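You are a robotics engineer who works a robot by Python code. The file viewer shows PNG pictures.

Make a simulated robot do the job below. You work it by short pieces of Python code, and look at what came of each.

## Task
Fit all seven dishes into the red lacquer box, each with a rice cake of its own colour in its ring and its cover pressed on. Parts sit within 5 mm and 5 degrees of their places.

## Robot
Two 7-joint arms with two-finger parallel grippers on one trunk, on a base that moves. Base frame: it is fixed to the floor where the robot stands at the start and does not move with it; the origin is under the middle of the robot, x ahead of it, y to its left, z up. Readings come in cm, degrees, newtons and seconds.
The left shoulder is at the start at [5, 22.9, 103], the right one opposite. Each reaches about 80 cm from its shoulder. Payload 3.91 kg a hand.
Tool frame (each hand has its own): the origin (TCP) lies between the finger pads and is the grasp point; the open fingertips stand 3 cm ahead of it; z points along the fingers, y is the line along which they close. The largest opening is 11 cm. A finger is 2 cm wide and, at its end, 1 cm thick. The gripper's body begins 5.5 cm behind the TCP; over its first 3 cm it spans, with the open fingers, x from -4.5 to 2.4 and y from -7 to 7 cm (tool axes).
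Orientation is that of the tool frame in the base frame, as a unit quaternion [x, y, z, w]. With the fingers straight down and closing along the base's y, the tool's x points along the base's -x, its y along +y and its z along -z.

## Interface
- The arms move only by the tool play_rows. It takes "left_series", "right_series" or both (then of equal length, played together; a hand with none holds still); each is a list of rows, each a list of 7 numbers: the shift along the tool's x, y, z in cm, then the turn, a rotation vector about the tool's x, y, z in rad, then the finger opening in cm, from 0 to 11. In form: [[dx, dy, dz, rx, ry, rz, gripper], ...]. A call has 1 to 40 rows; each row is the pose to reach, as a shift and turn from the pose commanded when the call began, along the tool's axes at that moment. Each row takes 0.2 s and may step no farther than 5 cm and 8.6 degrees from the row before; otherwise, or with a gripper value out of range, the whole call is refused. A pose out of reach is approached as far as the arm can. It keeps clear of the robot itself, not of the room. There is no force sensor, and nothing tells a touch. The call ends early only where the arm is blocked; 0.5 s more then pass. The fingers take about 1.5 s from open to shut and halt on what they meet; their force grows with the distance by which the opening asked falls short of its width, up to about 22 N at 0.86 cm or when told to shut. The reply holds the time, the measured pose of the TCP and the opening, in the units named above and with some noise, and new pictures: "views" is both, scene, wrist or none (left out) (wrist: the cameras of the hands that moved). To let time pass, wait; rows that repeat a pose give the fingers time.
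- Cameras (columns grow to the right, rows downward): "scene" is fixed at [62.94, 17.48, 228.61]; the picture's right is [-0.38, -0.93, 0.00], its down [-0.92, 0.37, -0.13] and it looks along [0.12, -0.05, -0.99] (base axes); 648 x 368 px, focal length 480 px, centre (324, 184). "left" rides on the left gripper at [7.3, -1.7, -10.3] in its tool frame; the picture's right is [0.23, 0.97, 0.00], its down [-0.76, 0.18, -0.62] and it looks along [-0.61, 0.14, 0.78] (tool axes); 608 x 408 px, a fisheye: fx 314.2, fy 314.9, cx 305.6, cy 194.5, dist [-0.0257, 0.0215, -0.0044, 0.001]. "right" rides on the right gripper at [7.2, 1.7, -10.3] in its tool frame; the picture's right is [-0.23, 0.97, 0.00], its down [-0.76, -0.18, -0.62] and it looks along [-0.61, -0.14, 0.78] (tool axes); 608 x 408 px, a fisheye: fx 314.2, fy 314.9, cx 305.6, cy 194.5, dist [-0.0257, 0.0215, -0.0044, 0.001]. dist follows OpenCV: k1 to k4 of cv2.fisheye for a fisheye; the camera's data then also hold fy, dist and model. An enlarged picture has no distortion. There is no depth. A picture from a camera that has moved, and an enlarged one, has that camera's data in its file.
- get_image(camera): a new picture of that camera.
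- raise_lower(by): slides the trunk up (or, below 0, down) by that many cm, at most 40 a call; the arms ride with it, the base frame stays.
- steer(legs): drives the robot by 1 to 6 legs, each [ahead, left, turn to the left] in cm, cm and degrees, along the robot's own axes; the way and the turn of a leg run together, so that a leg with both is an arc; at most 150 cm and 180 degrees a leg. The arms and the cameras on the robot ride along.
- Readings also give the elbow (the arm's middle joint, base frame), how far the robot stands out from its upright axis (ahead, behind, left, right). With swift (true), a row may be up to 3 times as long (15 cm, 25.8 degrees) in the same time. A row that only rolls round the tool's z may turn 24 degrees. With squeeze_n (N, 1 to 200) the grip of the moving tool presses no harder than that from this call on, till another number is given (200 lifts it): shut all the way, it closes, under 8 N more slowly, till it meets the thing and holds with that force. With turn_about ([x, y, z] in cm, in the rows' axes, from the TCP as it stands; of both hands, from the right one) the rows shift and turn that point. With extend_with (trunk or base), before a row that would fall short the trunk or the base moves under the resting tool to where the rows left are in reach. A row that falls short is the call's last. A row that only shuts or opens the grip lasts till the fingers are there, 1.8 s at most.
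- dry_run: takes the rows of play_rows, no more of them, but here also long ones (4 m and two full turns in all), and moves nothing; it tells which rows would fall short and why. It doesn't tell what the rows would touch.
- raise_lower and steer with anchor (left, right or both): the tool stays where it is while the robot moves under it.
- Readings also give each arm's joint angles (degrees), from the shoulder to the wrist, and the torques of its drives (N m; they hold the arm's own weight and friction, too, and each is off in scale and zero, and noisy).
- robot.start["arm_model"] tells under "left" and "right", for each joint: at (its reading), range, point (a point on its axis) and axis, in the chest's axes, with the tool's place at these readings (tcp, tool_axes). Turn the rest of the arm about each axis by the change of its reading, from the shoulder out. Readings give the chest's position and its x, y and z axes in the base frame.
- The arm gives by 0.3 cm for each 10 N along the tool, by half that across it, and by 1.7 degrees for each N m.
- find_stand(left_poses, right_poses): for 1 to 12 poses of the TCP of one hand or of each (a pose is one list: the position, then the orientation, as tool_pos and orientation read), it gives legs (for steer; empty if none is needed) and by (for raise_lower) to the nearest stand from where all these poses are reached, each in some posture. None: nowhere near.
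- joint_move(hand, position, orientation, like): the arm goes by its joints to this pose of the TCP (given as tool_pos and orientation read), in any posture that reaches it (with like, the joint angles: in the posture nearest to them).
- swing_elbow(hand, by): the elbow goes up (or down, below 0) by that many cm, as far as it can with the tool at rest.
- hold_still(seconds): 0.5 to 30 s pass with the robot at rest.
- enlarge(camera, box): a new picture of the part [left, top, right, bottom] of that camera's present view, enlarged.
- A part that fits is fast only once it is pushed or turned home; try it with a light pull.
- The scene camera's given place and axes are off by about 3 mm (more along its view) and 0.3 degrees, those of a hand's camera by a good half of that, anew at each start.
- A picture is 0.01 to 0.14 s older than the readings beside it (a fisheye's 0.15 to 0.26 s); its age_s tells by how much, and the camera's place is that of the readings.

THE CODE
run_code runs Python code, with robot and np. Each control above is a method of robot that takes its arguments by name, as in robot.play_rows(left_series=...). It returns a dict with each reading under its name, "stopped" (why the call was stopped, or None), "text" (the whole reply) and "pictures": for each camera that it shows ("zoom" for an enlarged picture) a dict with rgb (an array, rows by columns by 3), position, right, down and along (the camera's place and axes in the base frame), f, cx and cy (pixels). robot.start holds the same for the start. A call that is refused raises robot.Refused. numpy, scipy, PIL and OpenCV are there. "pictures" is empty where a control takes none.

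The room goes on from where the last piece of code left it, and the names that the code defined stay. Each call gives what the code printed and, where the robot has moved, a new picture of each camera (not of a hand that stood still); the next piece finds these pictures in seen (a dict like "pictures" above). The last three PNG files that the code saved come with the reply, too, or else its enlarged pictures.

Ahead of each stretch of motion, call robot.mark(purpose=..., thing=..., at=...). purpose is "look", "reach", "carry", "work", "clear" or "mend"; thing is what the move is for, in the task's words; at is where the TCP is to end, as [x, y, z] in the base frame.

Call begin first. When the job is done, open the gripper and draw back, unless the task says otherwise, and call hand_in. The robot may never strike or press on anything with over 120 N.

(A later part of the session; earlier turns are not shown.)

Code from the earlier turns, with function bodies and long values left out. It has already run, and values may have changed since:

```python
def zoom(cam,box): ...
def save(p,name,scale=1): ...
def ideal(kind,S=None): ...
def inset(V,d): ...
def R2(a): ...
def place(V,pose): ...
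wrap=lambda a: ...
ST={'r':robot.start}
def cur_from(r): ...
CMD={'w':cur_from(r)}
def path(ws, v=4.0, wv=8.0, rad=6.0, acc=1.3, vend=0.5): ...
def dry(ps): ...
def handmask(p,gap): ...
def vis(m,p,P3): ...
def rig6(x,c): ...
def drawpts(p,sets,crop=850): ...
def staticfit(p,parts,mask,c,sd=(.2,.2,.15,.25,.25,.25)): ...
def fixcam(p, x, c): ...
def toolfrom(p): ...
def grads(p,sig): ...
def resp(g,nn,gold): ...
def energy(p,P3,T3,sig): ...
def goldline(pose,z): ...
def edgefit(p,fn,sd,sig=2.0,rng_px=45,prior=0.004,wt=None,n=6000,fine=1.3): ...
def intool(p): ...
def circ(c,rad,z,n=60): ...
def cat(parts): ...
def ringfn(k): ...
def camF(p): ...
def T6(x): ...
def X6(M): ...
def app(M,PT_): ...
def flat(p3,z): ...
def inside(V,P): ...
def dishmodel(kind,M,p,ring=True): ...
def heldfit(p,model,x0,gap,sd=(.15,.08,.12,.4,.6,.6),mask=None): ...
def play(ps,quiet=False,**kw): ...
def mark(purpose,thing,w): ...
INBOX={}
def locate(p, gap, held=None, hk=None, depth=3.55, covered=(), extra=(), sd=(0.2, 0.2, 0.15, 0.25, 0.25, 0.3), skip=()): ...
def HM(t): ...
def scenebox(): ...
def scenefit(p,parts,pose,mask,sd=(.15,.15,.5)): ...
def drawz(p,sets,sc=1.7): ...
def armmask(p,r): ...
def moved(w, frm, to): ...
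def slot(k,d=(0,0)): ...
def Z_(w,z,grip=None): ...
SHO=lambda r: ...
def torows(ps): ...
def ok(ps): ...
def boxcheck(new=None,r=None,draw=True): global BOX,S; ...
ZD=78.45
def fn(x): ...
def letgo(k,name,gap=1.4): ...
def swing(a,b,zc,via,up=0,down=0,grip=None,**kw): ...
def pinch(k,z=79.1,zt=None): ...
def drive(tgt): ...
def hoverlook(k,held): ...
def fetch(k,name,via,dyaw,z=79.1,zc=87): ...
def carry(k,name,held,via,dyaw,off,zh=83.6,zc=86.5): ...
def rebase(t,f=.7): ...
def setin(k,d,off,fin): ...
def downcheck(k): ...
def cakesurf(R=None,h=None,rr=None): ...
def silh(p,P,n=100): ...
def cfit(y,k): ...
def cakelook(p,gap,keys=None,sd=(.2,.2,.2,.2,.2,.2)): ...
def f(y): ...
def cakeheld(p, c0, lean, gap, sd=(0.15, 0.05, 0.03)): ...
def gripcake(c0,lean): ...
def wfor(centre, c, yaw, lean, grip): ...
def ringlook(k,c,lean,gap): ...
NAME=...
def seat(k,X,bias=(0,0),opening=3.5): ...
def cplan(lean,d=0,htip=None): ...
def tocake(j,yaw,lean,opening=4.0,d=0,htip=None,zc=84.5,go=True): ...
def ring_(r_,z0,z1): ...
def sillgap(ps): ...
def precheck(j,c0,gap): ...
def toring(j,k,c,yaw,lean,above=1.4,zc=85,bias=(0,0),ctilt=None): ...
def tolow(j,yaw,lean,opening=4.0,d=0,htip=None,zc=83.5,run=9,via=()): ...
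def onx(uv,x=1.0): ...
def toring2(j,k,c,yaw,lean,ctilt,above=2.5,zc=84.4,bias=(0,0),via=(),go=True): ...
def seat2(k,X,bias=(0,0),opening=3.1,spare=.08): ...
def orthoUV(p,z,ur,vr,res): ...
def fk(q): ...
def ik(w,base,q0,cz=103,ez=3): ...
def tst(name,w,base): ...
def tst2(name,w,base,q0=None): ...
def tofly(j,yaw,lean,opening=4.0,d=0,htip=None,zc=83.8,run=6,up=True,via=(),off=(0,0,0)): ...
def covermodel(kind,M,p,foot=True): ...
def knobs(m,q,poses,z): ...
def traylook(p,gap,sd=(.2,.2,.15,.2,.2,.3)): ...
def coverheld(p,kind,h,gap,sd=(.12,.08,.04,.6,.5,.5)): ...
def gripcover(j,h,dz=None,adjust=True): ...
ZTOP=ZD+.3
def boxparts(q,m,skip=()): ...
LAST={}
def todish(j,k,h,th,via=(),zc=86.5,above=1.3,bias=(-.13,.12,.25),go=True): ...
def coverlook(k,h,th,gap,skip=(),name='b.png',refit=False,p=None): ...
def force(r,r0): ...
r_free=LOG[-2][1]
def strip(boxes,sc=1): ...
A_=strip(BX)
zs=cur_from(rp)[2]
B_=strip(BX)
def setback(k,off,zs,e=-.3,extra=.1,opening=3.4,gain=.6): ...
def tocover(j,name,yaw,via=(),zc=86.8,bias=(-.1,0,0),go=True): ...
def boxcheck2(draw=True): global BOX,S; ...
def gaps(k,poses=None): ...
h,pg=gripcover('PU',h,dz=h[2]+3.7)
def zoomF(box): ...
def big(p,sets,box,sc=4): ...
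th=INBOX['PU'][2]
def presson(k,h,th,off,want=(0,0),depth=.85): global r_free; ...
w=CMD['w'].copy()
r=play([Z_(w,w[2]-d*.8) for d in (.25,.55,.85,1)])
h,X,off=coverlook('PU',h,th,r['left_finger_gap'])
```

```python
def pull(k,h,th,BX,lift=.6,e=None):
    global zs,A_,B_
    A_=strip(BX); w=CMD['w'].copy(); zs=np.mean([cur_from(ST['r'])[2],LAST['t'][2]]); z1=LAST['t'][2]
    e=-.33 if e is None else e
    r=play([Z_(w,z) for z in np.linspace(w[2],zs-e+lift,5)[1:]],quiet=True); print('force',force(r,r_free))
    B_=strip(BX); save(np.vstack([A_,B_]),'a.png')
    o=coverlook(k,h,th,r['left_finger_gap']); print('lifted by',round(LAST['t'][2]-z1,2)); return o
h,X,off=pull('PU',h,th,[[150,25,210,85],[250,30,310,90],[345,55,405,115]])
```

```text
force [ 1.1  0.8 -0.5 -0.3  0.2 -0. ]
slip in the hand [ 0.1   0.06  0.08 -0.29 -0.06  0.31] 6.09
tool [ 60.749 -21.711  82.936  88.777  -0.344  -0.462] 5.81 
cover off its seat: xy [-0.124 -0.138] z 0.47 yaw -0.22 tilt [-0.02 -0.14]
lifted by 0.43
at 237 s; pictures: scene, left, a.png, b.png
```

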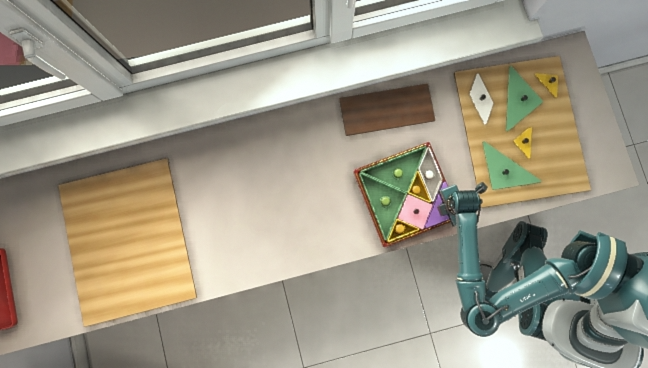

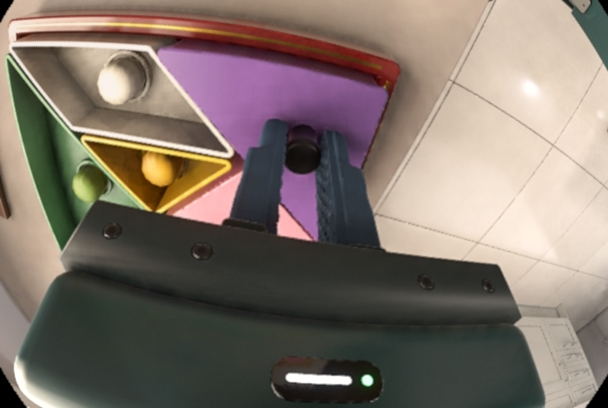

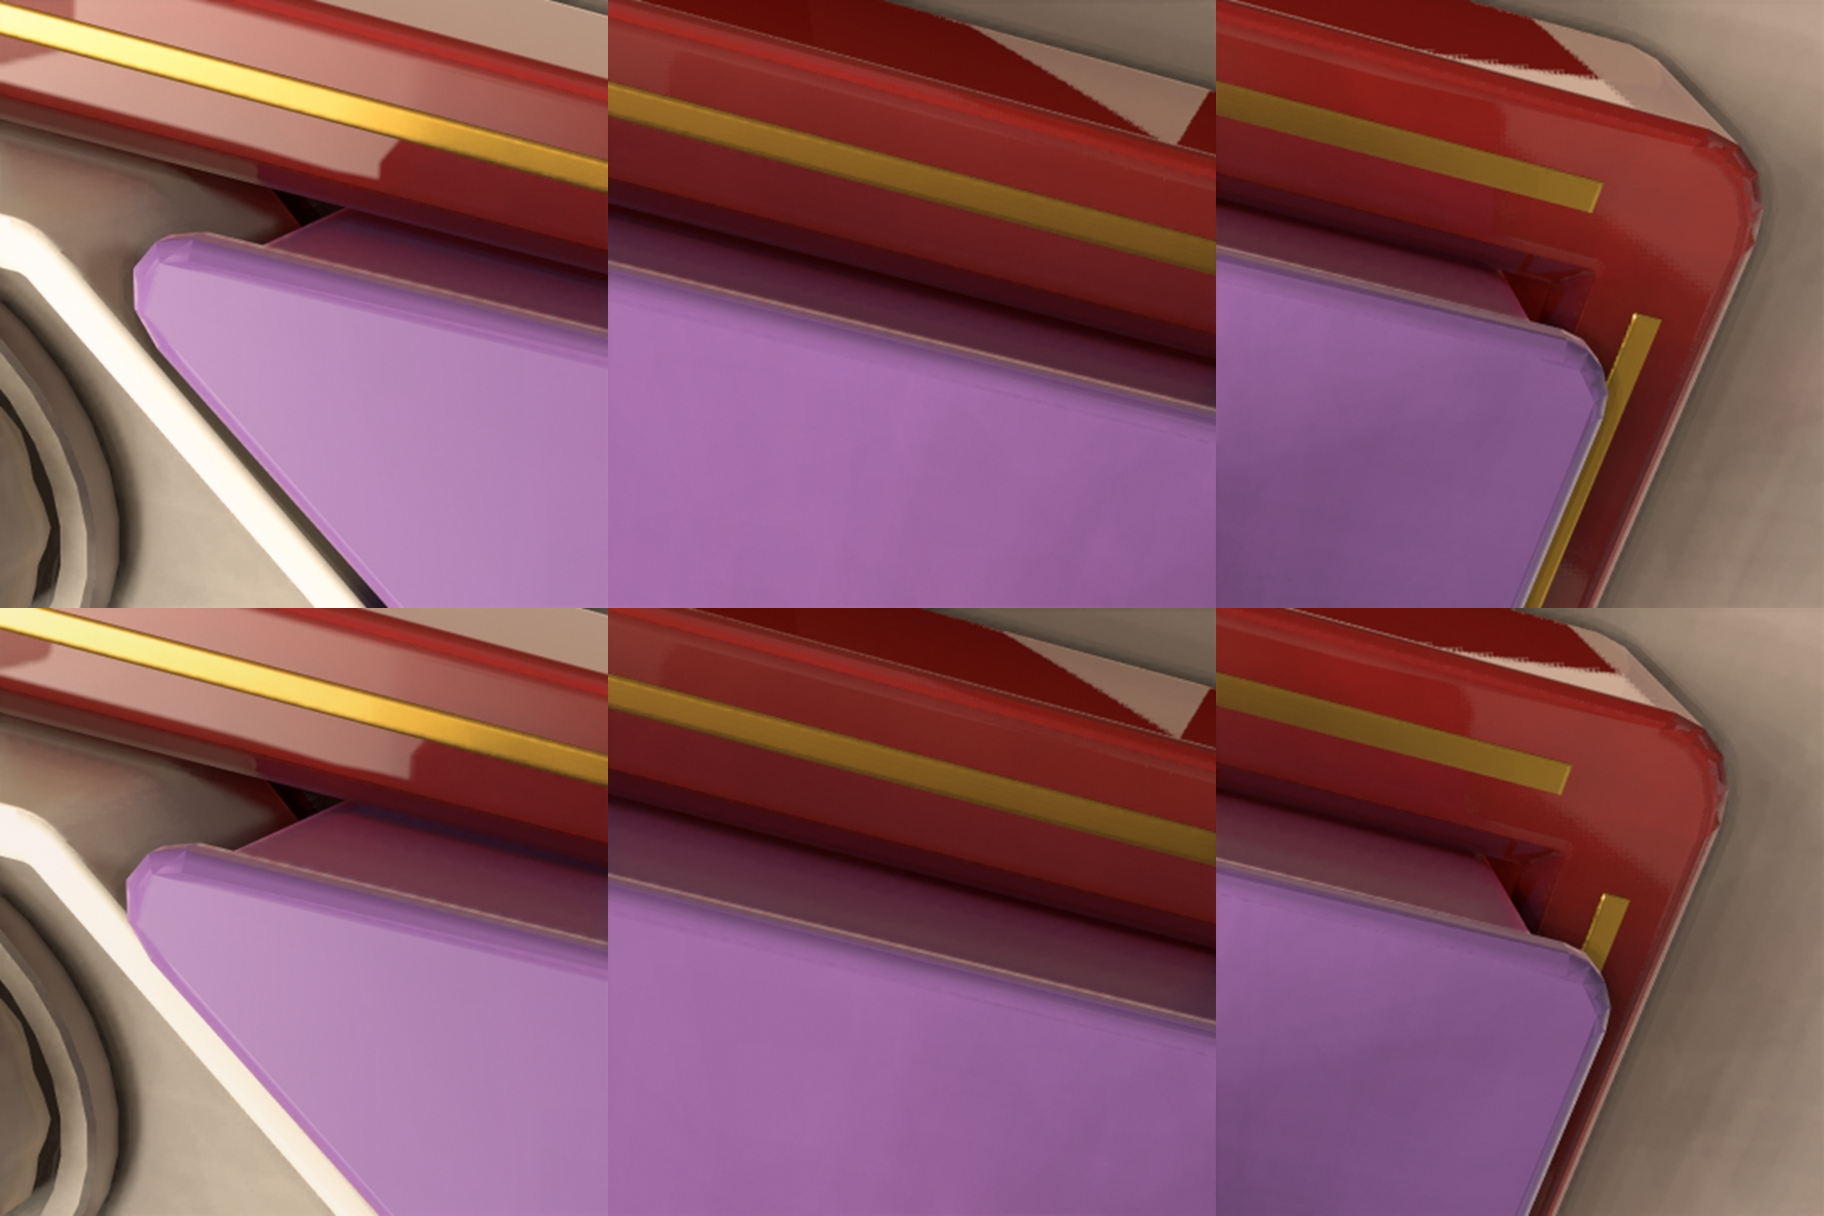

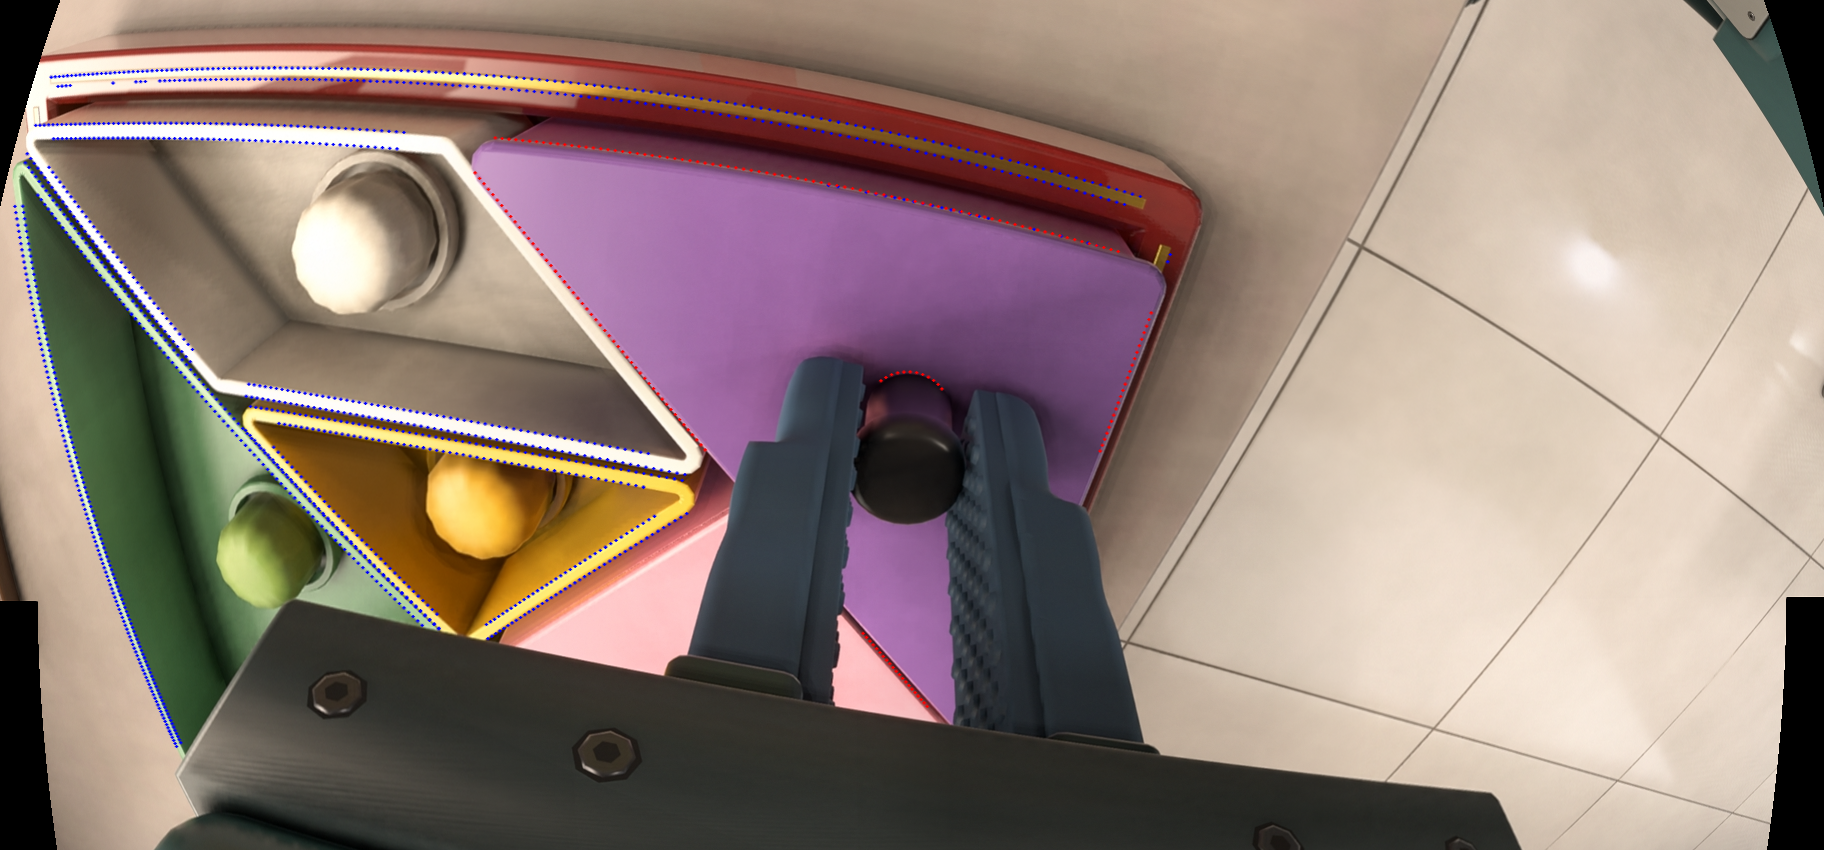

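```python
BX=[[150,25,210,85],[250,30,310,90],[345,55,405,115]]
w=CMD['w'].copy(); r=play([Z_(w,w[2]+.3),Z_(w,w[2]+.65)],quiet=True); print(force(r,r_free))
C_=strip(BX); save(np.vstack([B_,C_]),'a.png')
h,X,off=coverlook('PU',h,th,r['left_finger_gap'],skip=('PU',))
```

```text
[ 1.   1.1  0.4 -0.3  0.1 -0.1]
slip in the hand [-0.01  0.08  0.07  0.44 -0.36  0.77] 4.62
tool [ 60.765 -21.64   83.683  88.807  -0.294  -0.447] 5.83 
cover off its seat: xy [-0.109 -0.063] z 1.21 yaw -0.19 tilt [ 0.   -0.18]
at 238 s; pictures: scene, left, a.png, b.png
```

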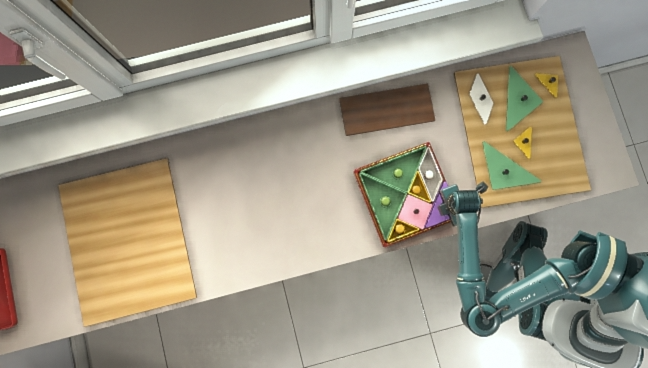

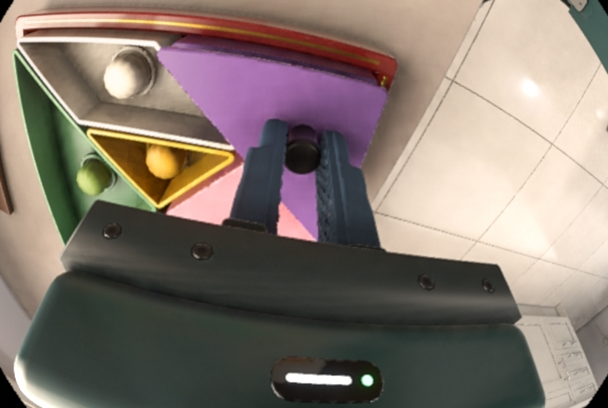

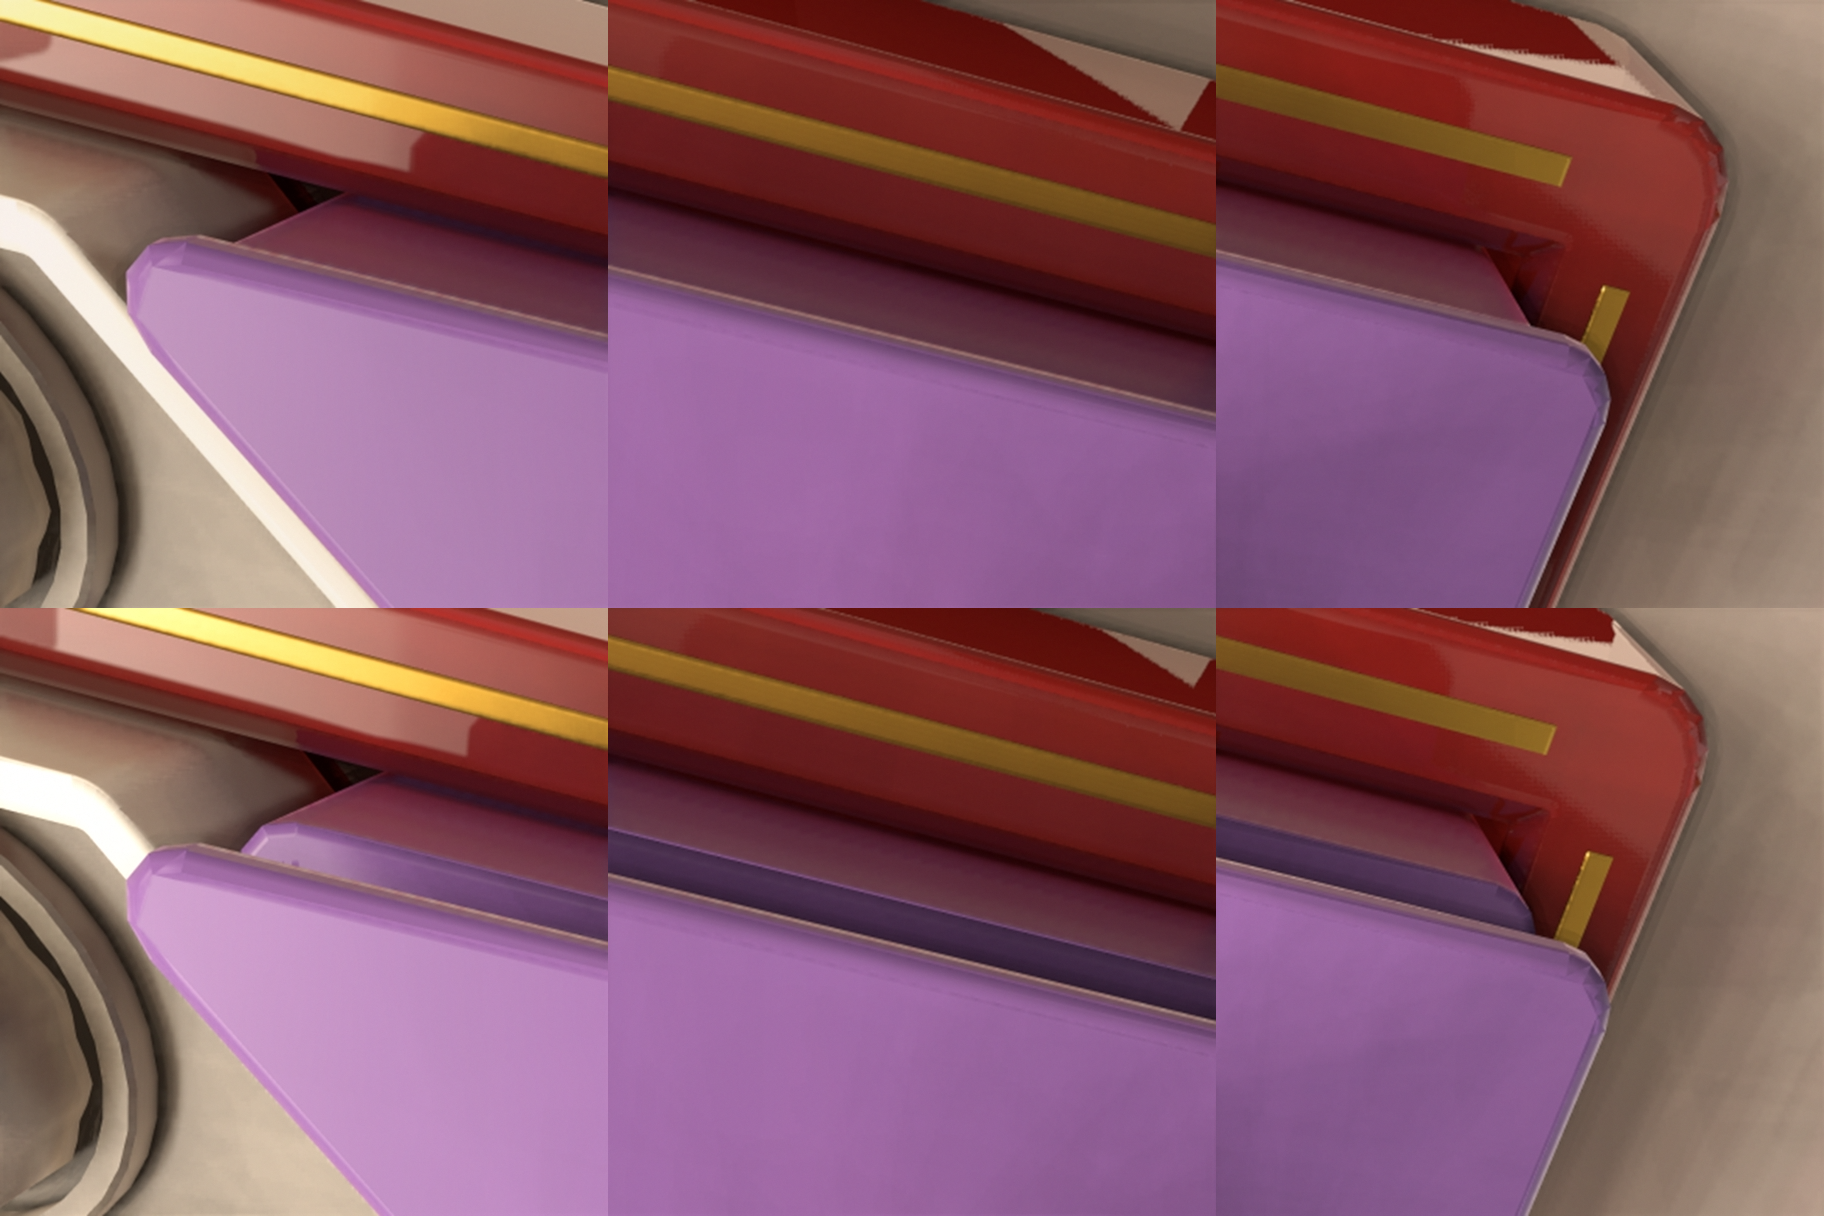

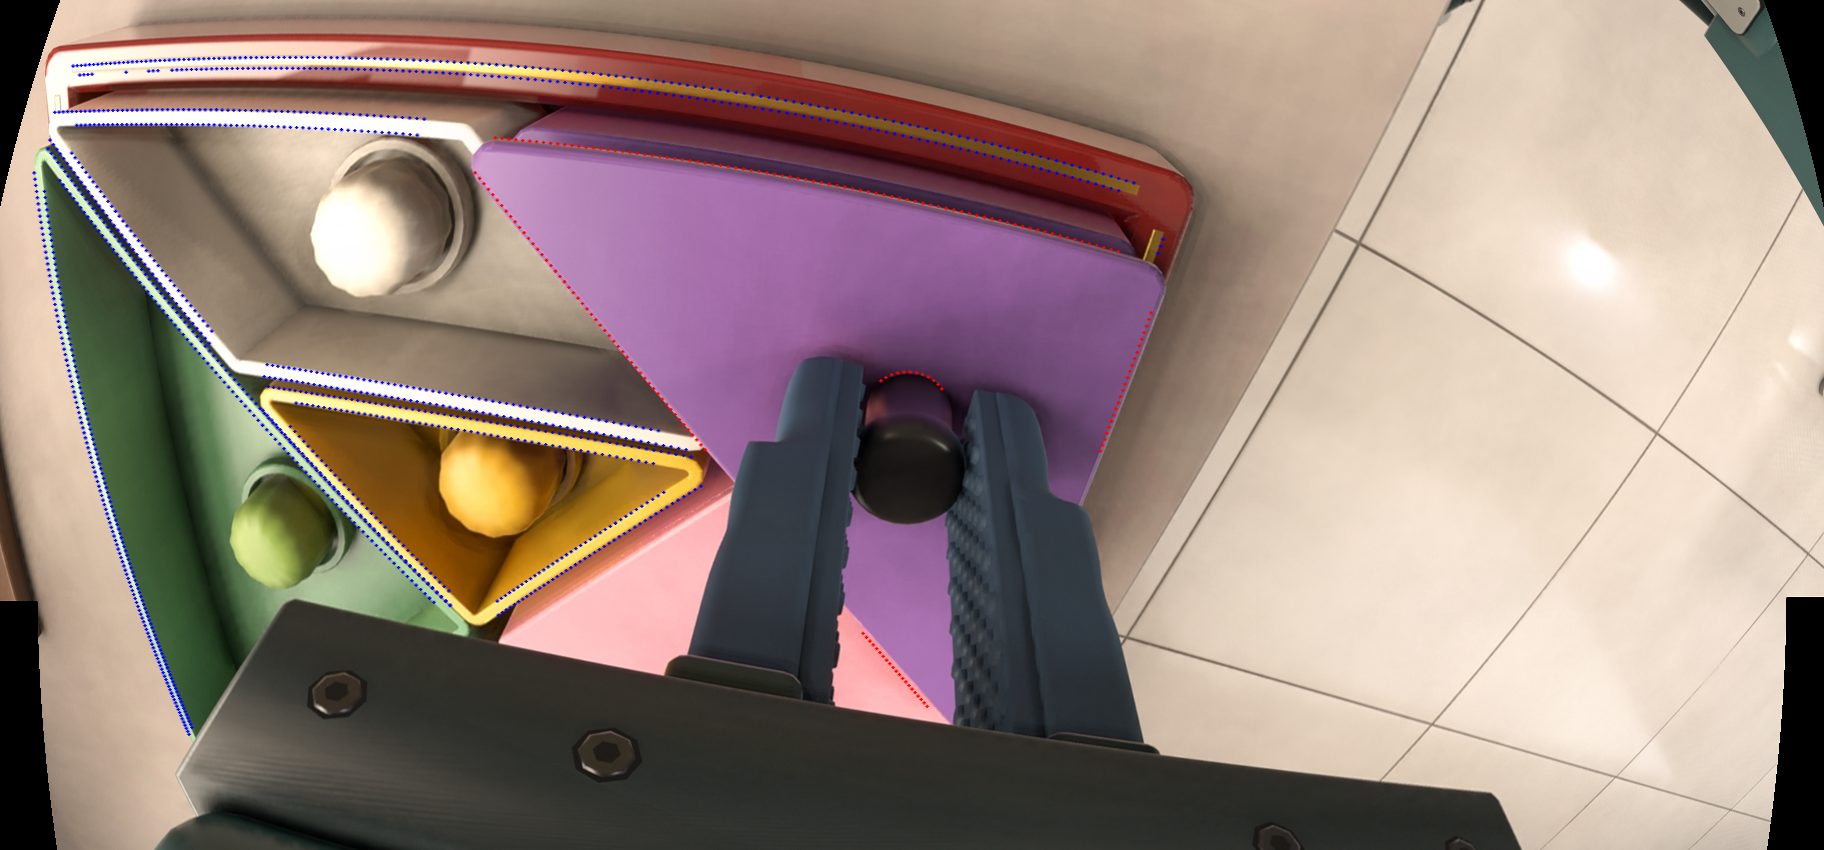

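```python
p=LAST['p']
def chroma(p):
    q=dict(p); a=p['rgb'].astype(np.float32)+12; q['rgb']=np.clip(a/a.sum(2,keepdims=True)*420,0,255).astype(np.uint8); q['_g']={}; return q
for nm_,pp,hh in (('at grip',pg,h),('now',p,h)):
    for lab,p_ in (('rgb',pp),('chroma',chroma(pp))):
        h2,v,Pf=coverheld(p_,'M',hh,1.66,sd=(.05,.04,.06,.5,.4,.4)); print(nm_,lab,h2,round(v,2))
h2,v,Pf=coverheld(p,'M',h,1.66,sd=(.05,.04,.06,.5,.4,.4))
qh=camF(p); save(big(qh,[(Pf[::2],(255,0,0))],(440,90,1220,740),2),'a.png')
```

```text
at grip rgb [ -0.021  -0.006  -3.713 135.319  -0.316  -0.835] 4.71
at grip chroma [  0.026   0.019  -3.773 135.437   0.041  -0.95 ] 3.79
now rgb [ -0.077   0.026  -3.583 135.186  -1.533   0.876] 5.13
now chroma [ -0.07    0.029  -3.63  135.141  -0.881   0.805] 2.77
at 238 s; pictures: a.png
```

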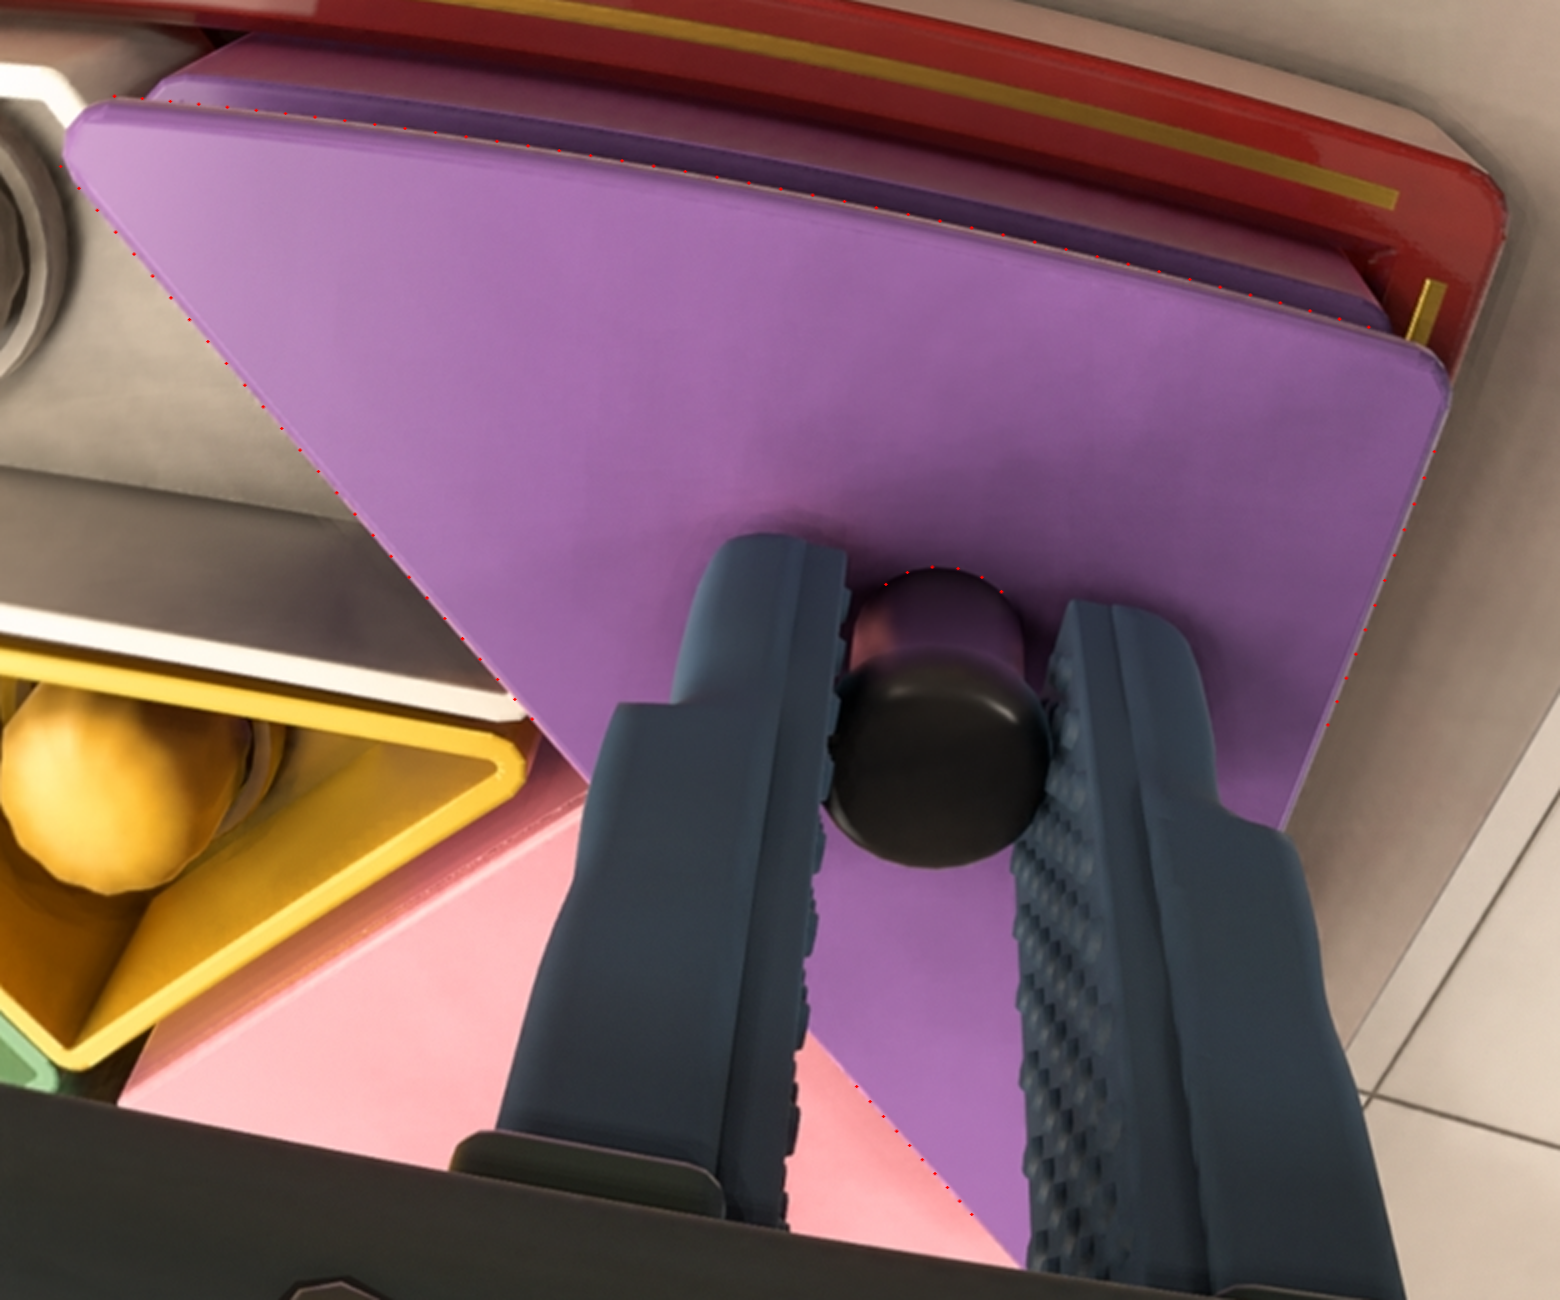

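```python
def rounded(kind,ins=.06,rad=.3,step=.08):
    V=inset(ideal(kind),ins+rad); n=len(V); out=[]
    for i in range(n):
        e0=V[i]-V[i-1]; e1=V[(i+1)%n]-V[i]; a0=np.arctan2(-e0[0],e0[1]); a1=np.arctan2(-e1[0],e1[1]); a1=a0+(a1-a0)%(2*np.pi)
        a=np.linspace(a0,a1,10); out.append(V[i]+rad*np.c_[np.cos(a),np.sin(a)]); s=np.linspace(0,1,int(np.linalg.norm(e1)/step))[1:-1,None]
        out.append(V[i]+rad*np.array([np.cos(a1),np.sin(a1)])+s*e1)
    return np.vstack(out)
ZM=[zoom('left',b) for b in BX]
def over(stripim,t,hh,kind,k):
    ims=[]; R_=rounded(kind); W_=np.linalg.inv(HM(t))
    Dz=lambda z:app(W_,(np.c_[place(R_,INBOX[k]),np.full(len(R_),z)],)*2)[0]
    Cz=lambda z:app(T6(hh),(np.c_[R_,np.full(len(R_),z)],)*2)[0]
    for i,z in enumerate(ZM):
        q=camF(z); q['rgb']=np.ascontiguousarray(stripim[:,608*i:608*(i+1)])
        ims.append(drawpts(q,[(Dz(ZD-.05),(0,255,255)),(Dz(ZD-1.5),(0,255,0)),(Cz(-.26),(255,255,0))]))
    return np.hstack(ims)
hn=np.array([-.073,.027,-3.6,135.16,-1.2,.85])
save(np.vstack([over(A_,[60.821,-21.743,82.505,88.795,-0.14,-1.028],h,'M','PU'),over(C_,LAST['t'],hn,'M','PU')]),'a.png')
```

```text
at 238 s; pictures: a.png
```

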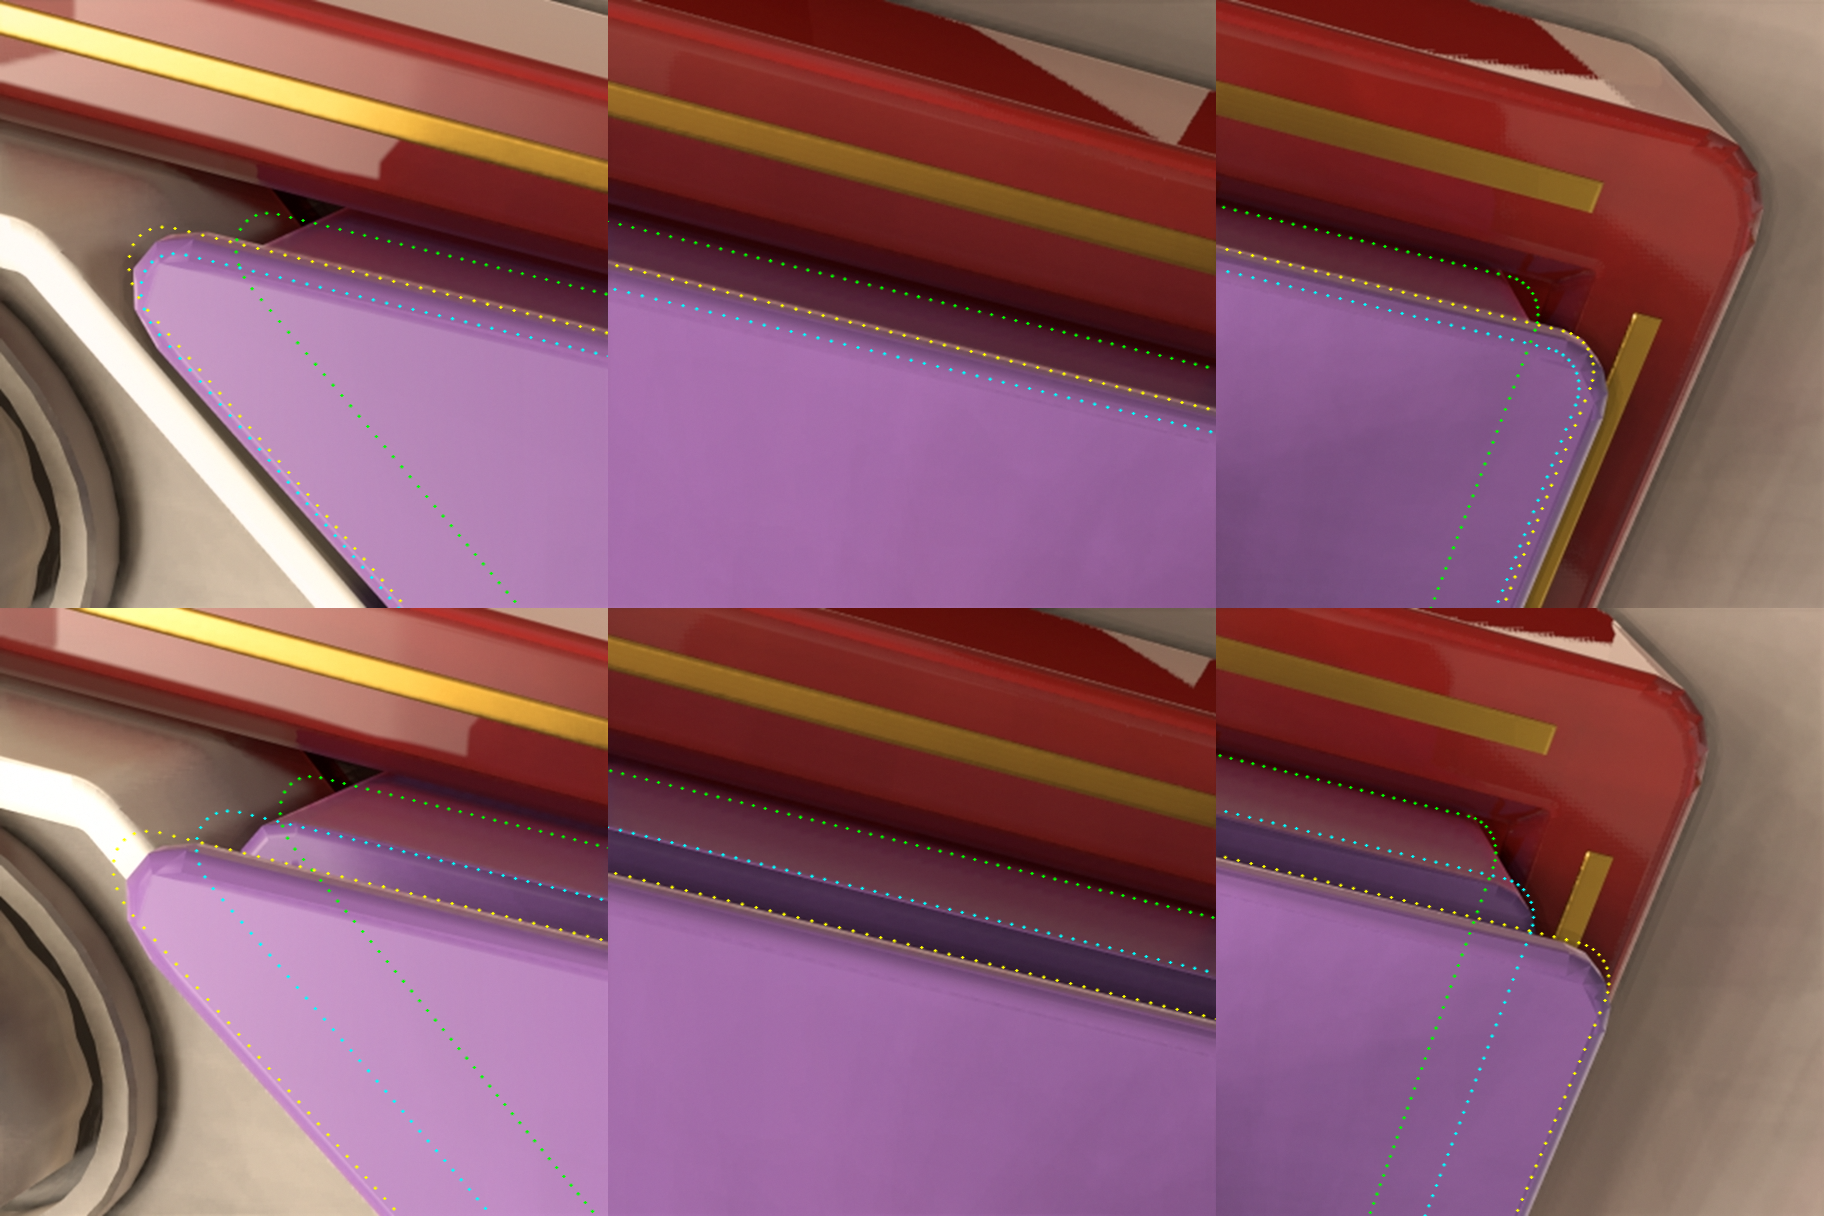

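```python
def correct(k,h,th,t,want=(0,0),above=.5,level=True):
    # command that takes the held cover from where it is seen to level over its seat
    w=CMD['w'].copy(); M=HM(t)@T6(h); n=R2(t[3]).T@M[:2,2]; dl=np.degrees(n[0]) if level else 0
    t2=np.array(t,float); t2[4]+=dl; t2[3]-=wrap(X6(M)[3]-th); X2=X6(HM(t2)@T6(h)); d=np.r_[INBOX[k][:2]+want,ZTOP+above]-X2[:3]
    print('tilt along/across the hand',np.degrees(n).round(2),'shift',d.round(2),'turn',(t2-t)[3:5].round(2))
    w[:3]+=d; w[3:5]+=(t2-t)[3:5]; return w
h=np.array([-.072,.027,-3.6,135.16,-1.3,.85])
w1=correct('PU',h,th,LAST['t'],want=(0,.04),above=.52)
mark('mend','purple cover',Z_(w1,w1[2]-.5)); w=CMD['w'].copy()
r=play([w+(w1-w)*f for f in (.35,.75,1)]); print(force(r,r_free))
h,X,off=coverlook('PU',h,th,r['left_finger_gap'])
save(over(strip(BX),LAST['t'],h,'M','PU'),'a.png')
```

```text
tilt along/across the hand [1.82 0.13] shift [ 0.14  0.04 -0.81] turn [0.3  1.82]
t 239.0 stopped None tcp [ 61.1  -21.56  82.96] yaw/lean/roll [89.28  1.14 -0.48] gap 1.66 
 q [94.4, 143.1, -91.2, 120.2, -93.6, 93.0, -69.9] elbow [32.17, -13.48, 100.45] base [16.05, -57.35, -43.7] uv [ 23.33 -54.79] chest z 102.37
 cmd [ 60.78 -21.67  83.36  89.3    1.82   0.  ] err [ 0.32  0.11 -0.4 ]
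[-1.7  0.6 -0.2  0.1 -0.3 -0. ]
slip in the hand [-0.02 -0.    0.06  0.19 -0.06  0.28] 5.03
tool [ 60.92  -21.665  83.053  88.813   1.204  -0.19 ] 5.72 
cover off its seat: xy [ 0.002 -0.047] z 0.7 yaw -0.28 tilt [-0.31  0.14]
at 239 s; pictures: scene, left, b.png, a.png
```

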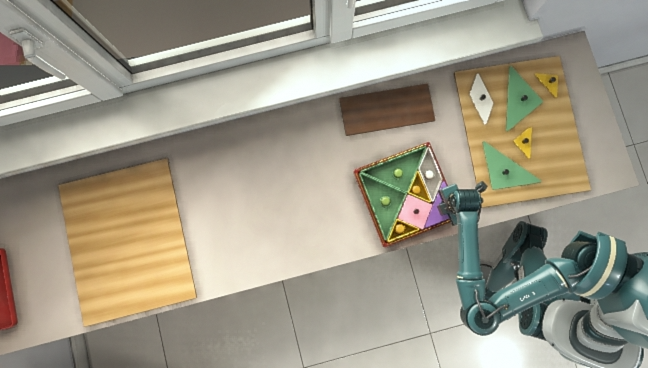

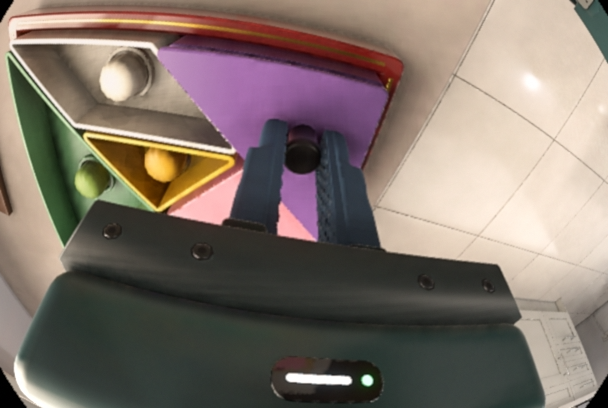

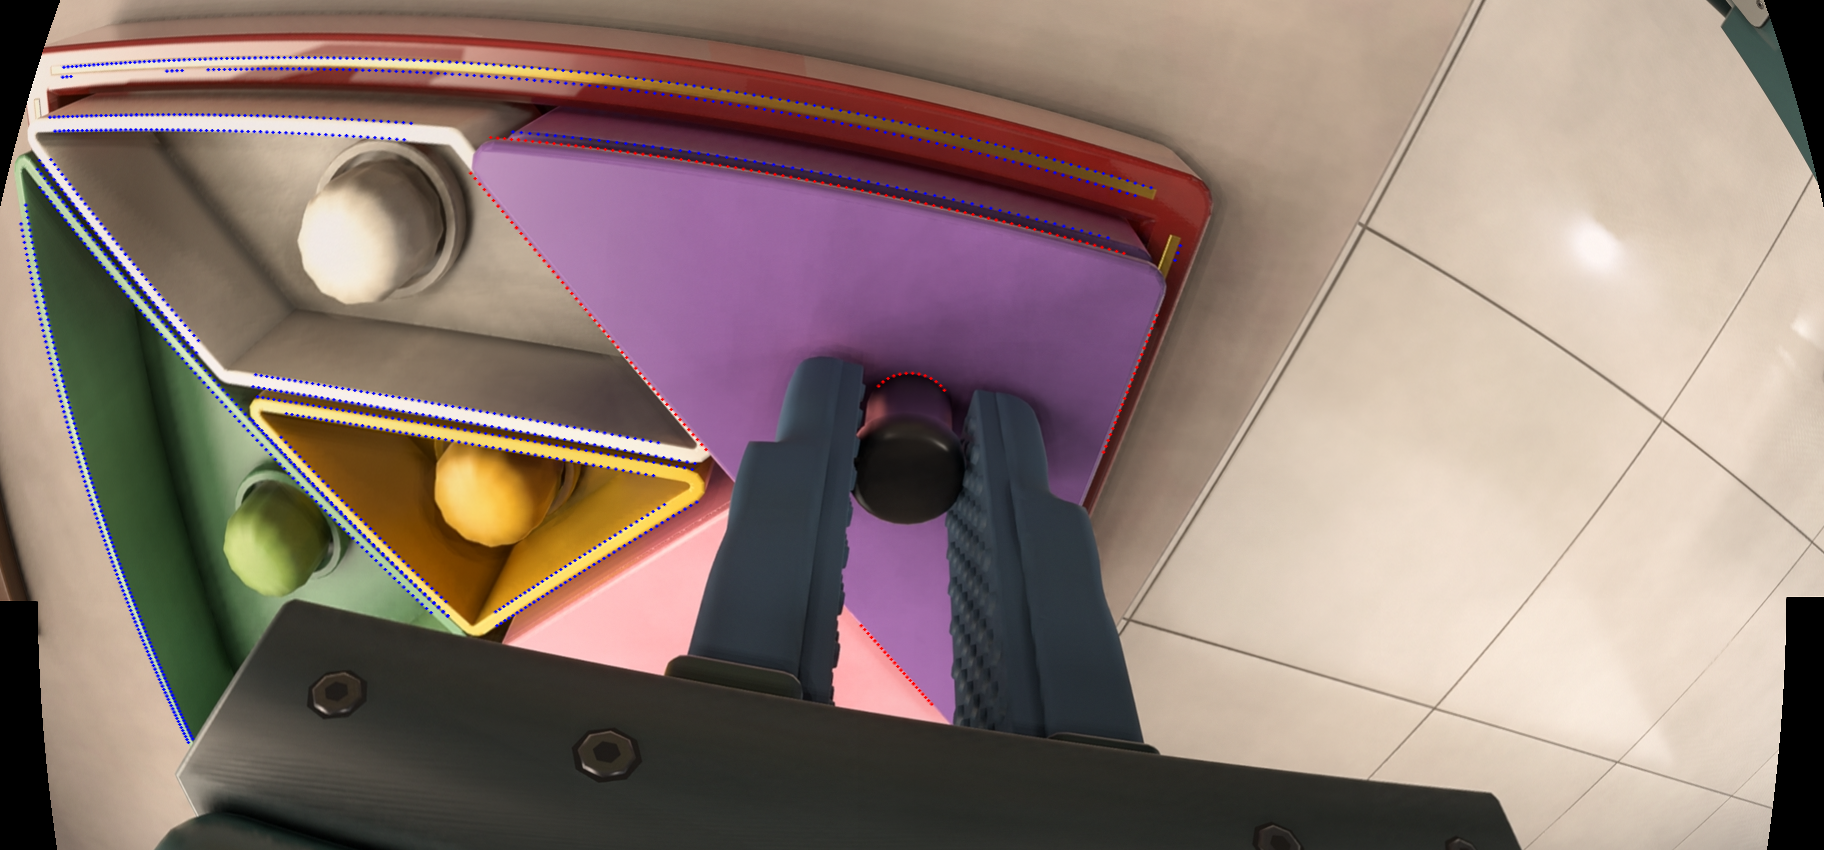

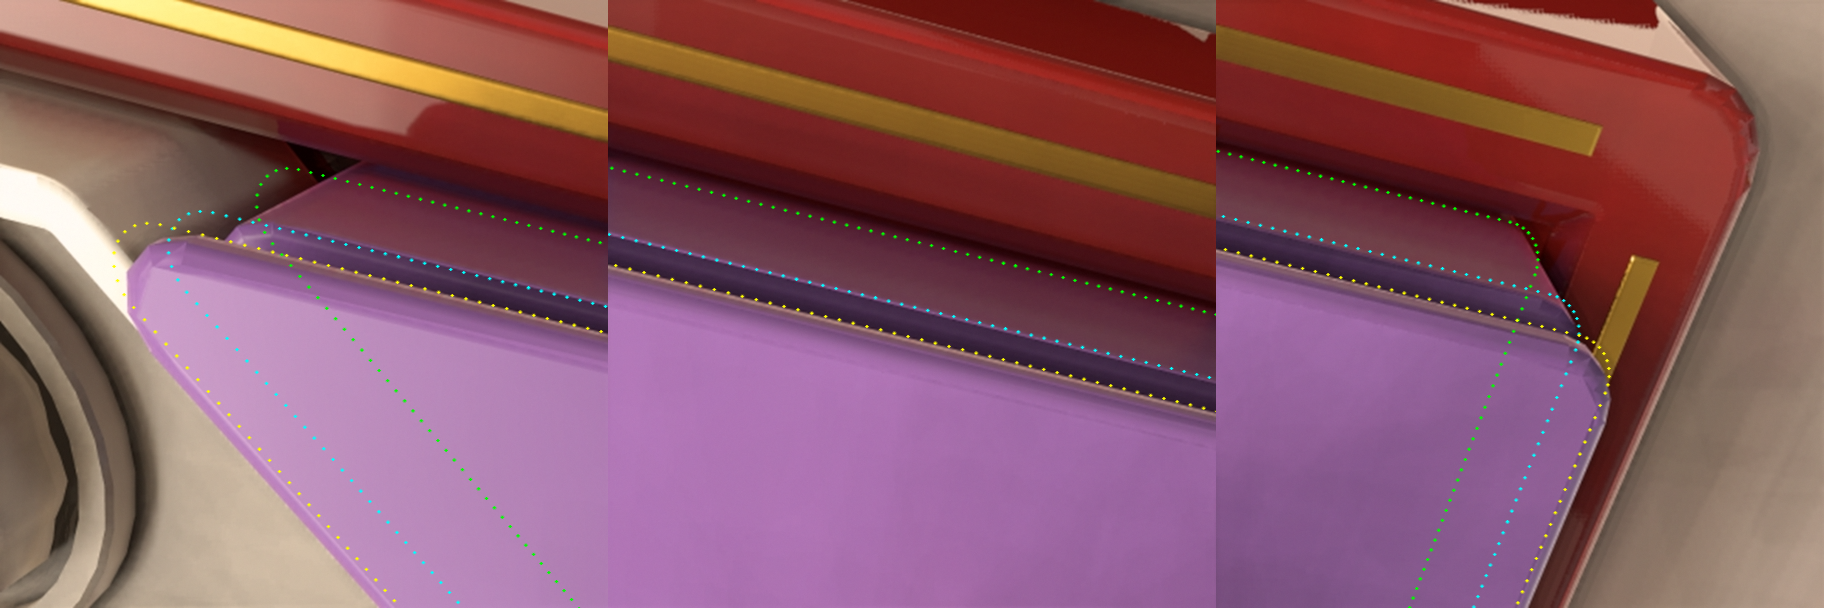

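```python
r_free=ST['r']; w=CMD['w'].copy(); w1=w.copy(); w1[:2]+=[-.04,.05]; w1[3]+=.15; w1[2]-=off[2]-.03
r=play([w+(w1-w)*np.r_[g,g,f,g,g,0] for f,g in ((.25,.7),(.55,1),(.85,1),(1,1))]); print(force(r,r_free))
h,X,off=coverlook('PU',h,th,r['left_finger_gap'])
def rounded(kind,ins=.06,rad=.4,step=.08,_f=rounded): return _f(kind,ins,rad,step)
save(over(strip(BX),LAST['t'],h,'M','PU'),'a.png')
```

```text
t 240.1 stopped None tcp [ 60.97 -21.54  82.5 ] yaw/lean/roll [89.28  1.14 -0.48] gap 1.66 
 q [94.5, 143.4, -92.4, 120.5, -94.2, 92.0, -70.0] elbow [32.07, -13.0, 100.65] base [16.05, -57.35, -43.7] uv [ 23.33 -54.79] chest z 102.37
 cmd [ 60.74 -21.62  82.68  89.45   1.82   0.  ] err [ 0.23  0.08 -0.18]
[ 1.6 -0.  -3.2 -0.2  0.2  0. ]
slip in the hand [ 0.09 -0.01  0.04 -0.39  0.24 -0.17] 6.13
tool [ 60.828 -21.62   82.381  89.208   1.315  -0.556] 5.95 
cover off its seat: xy [-0.066  0.005] z 0.03 yaw 0.11 tilt [0.02 0.32]
at 240 s; pictures: scene, left, b.png, a.png
```

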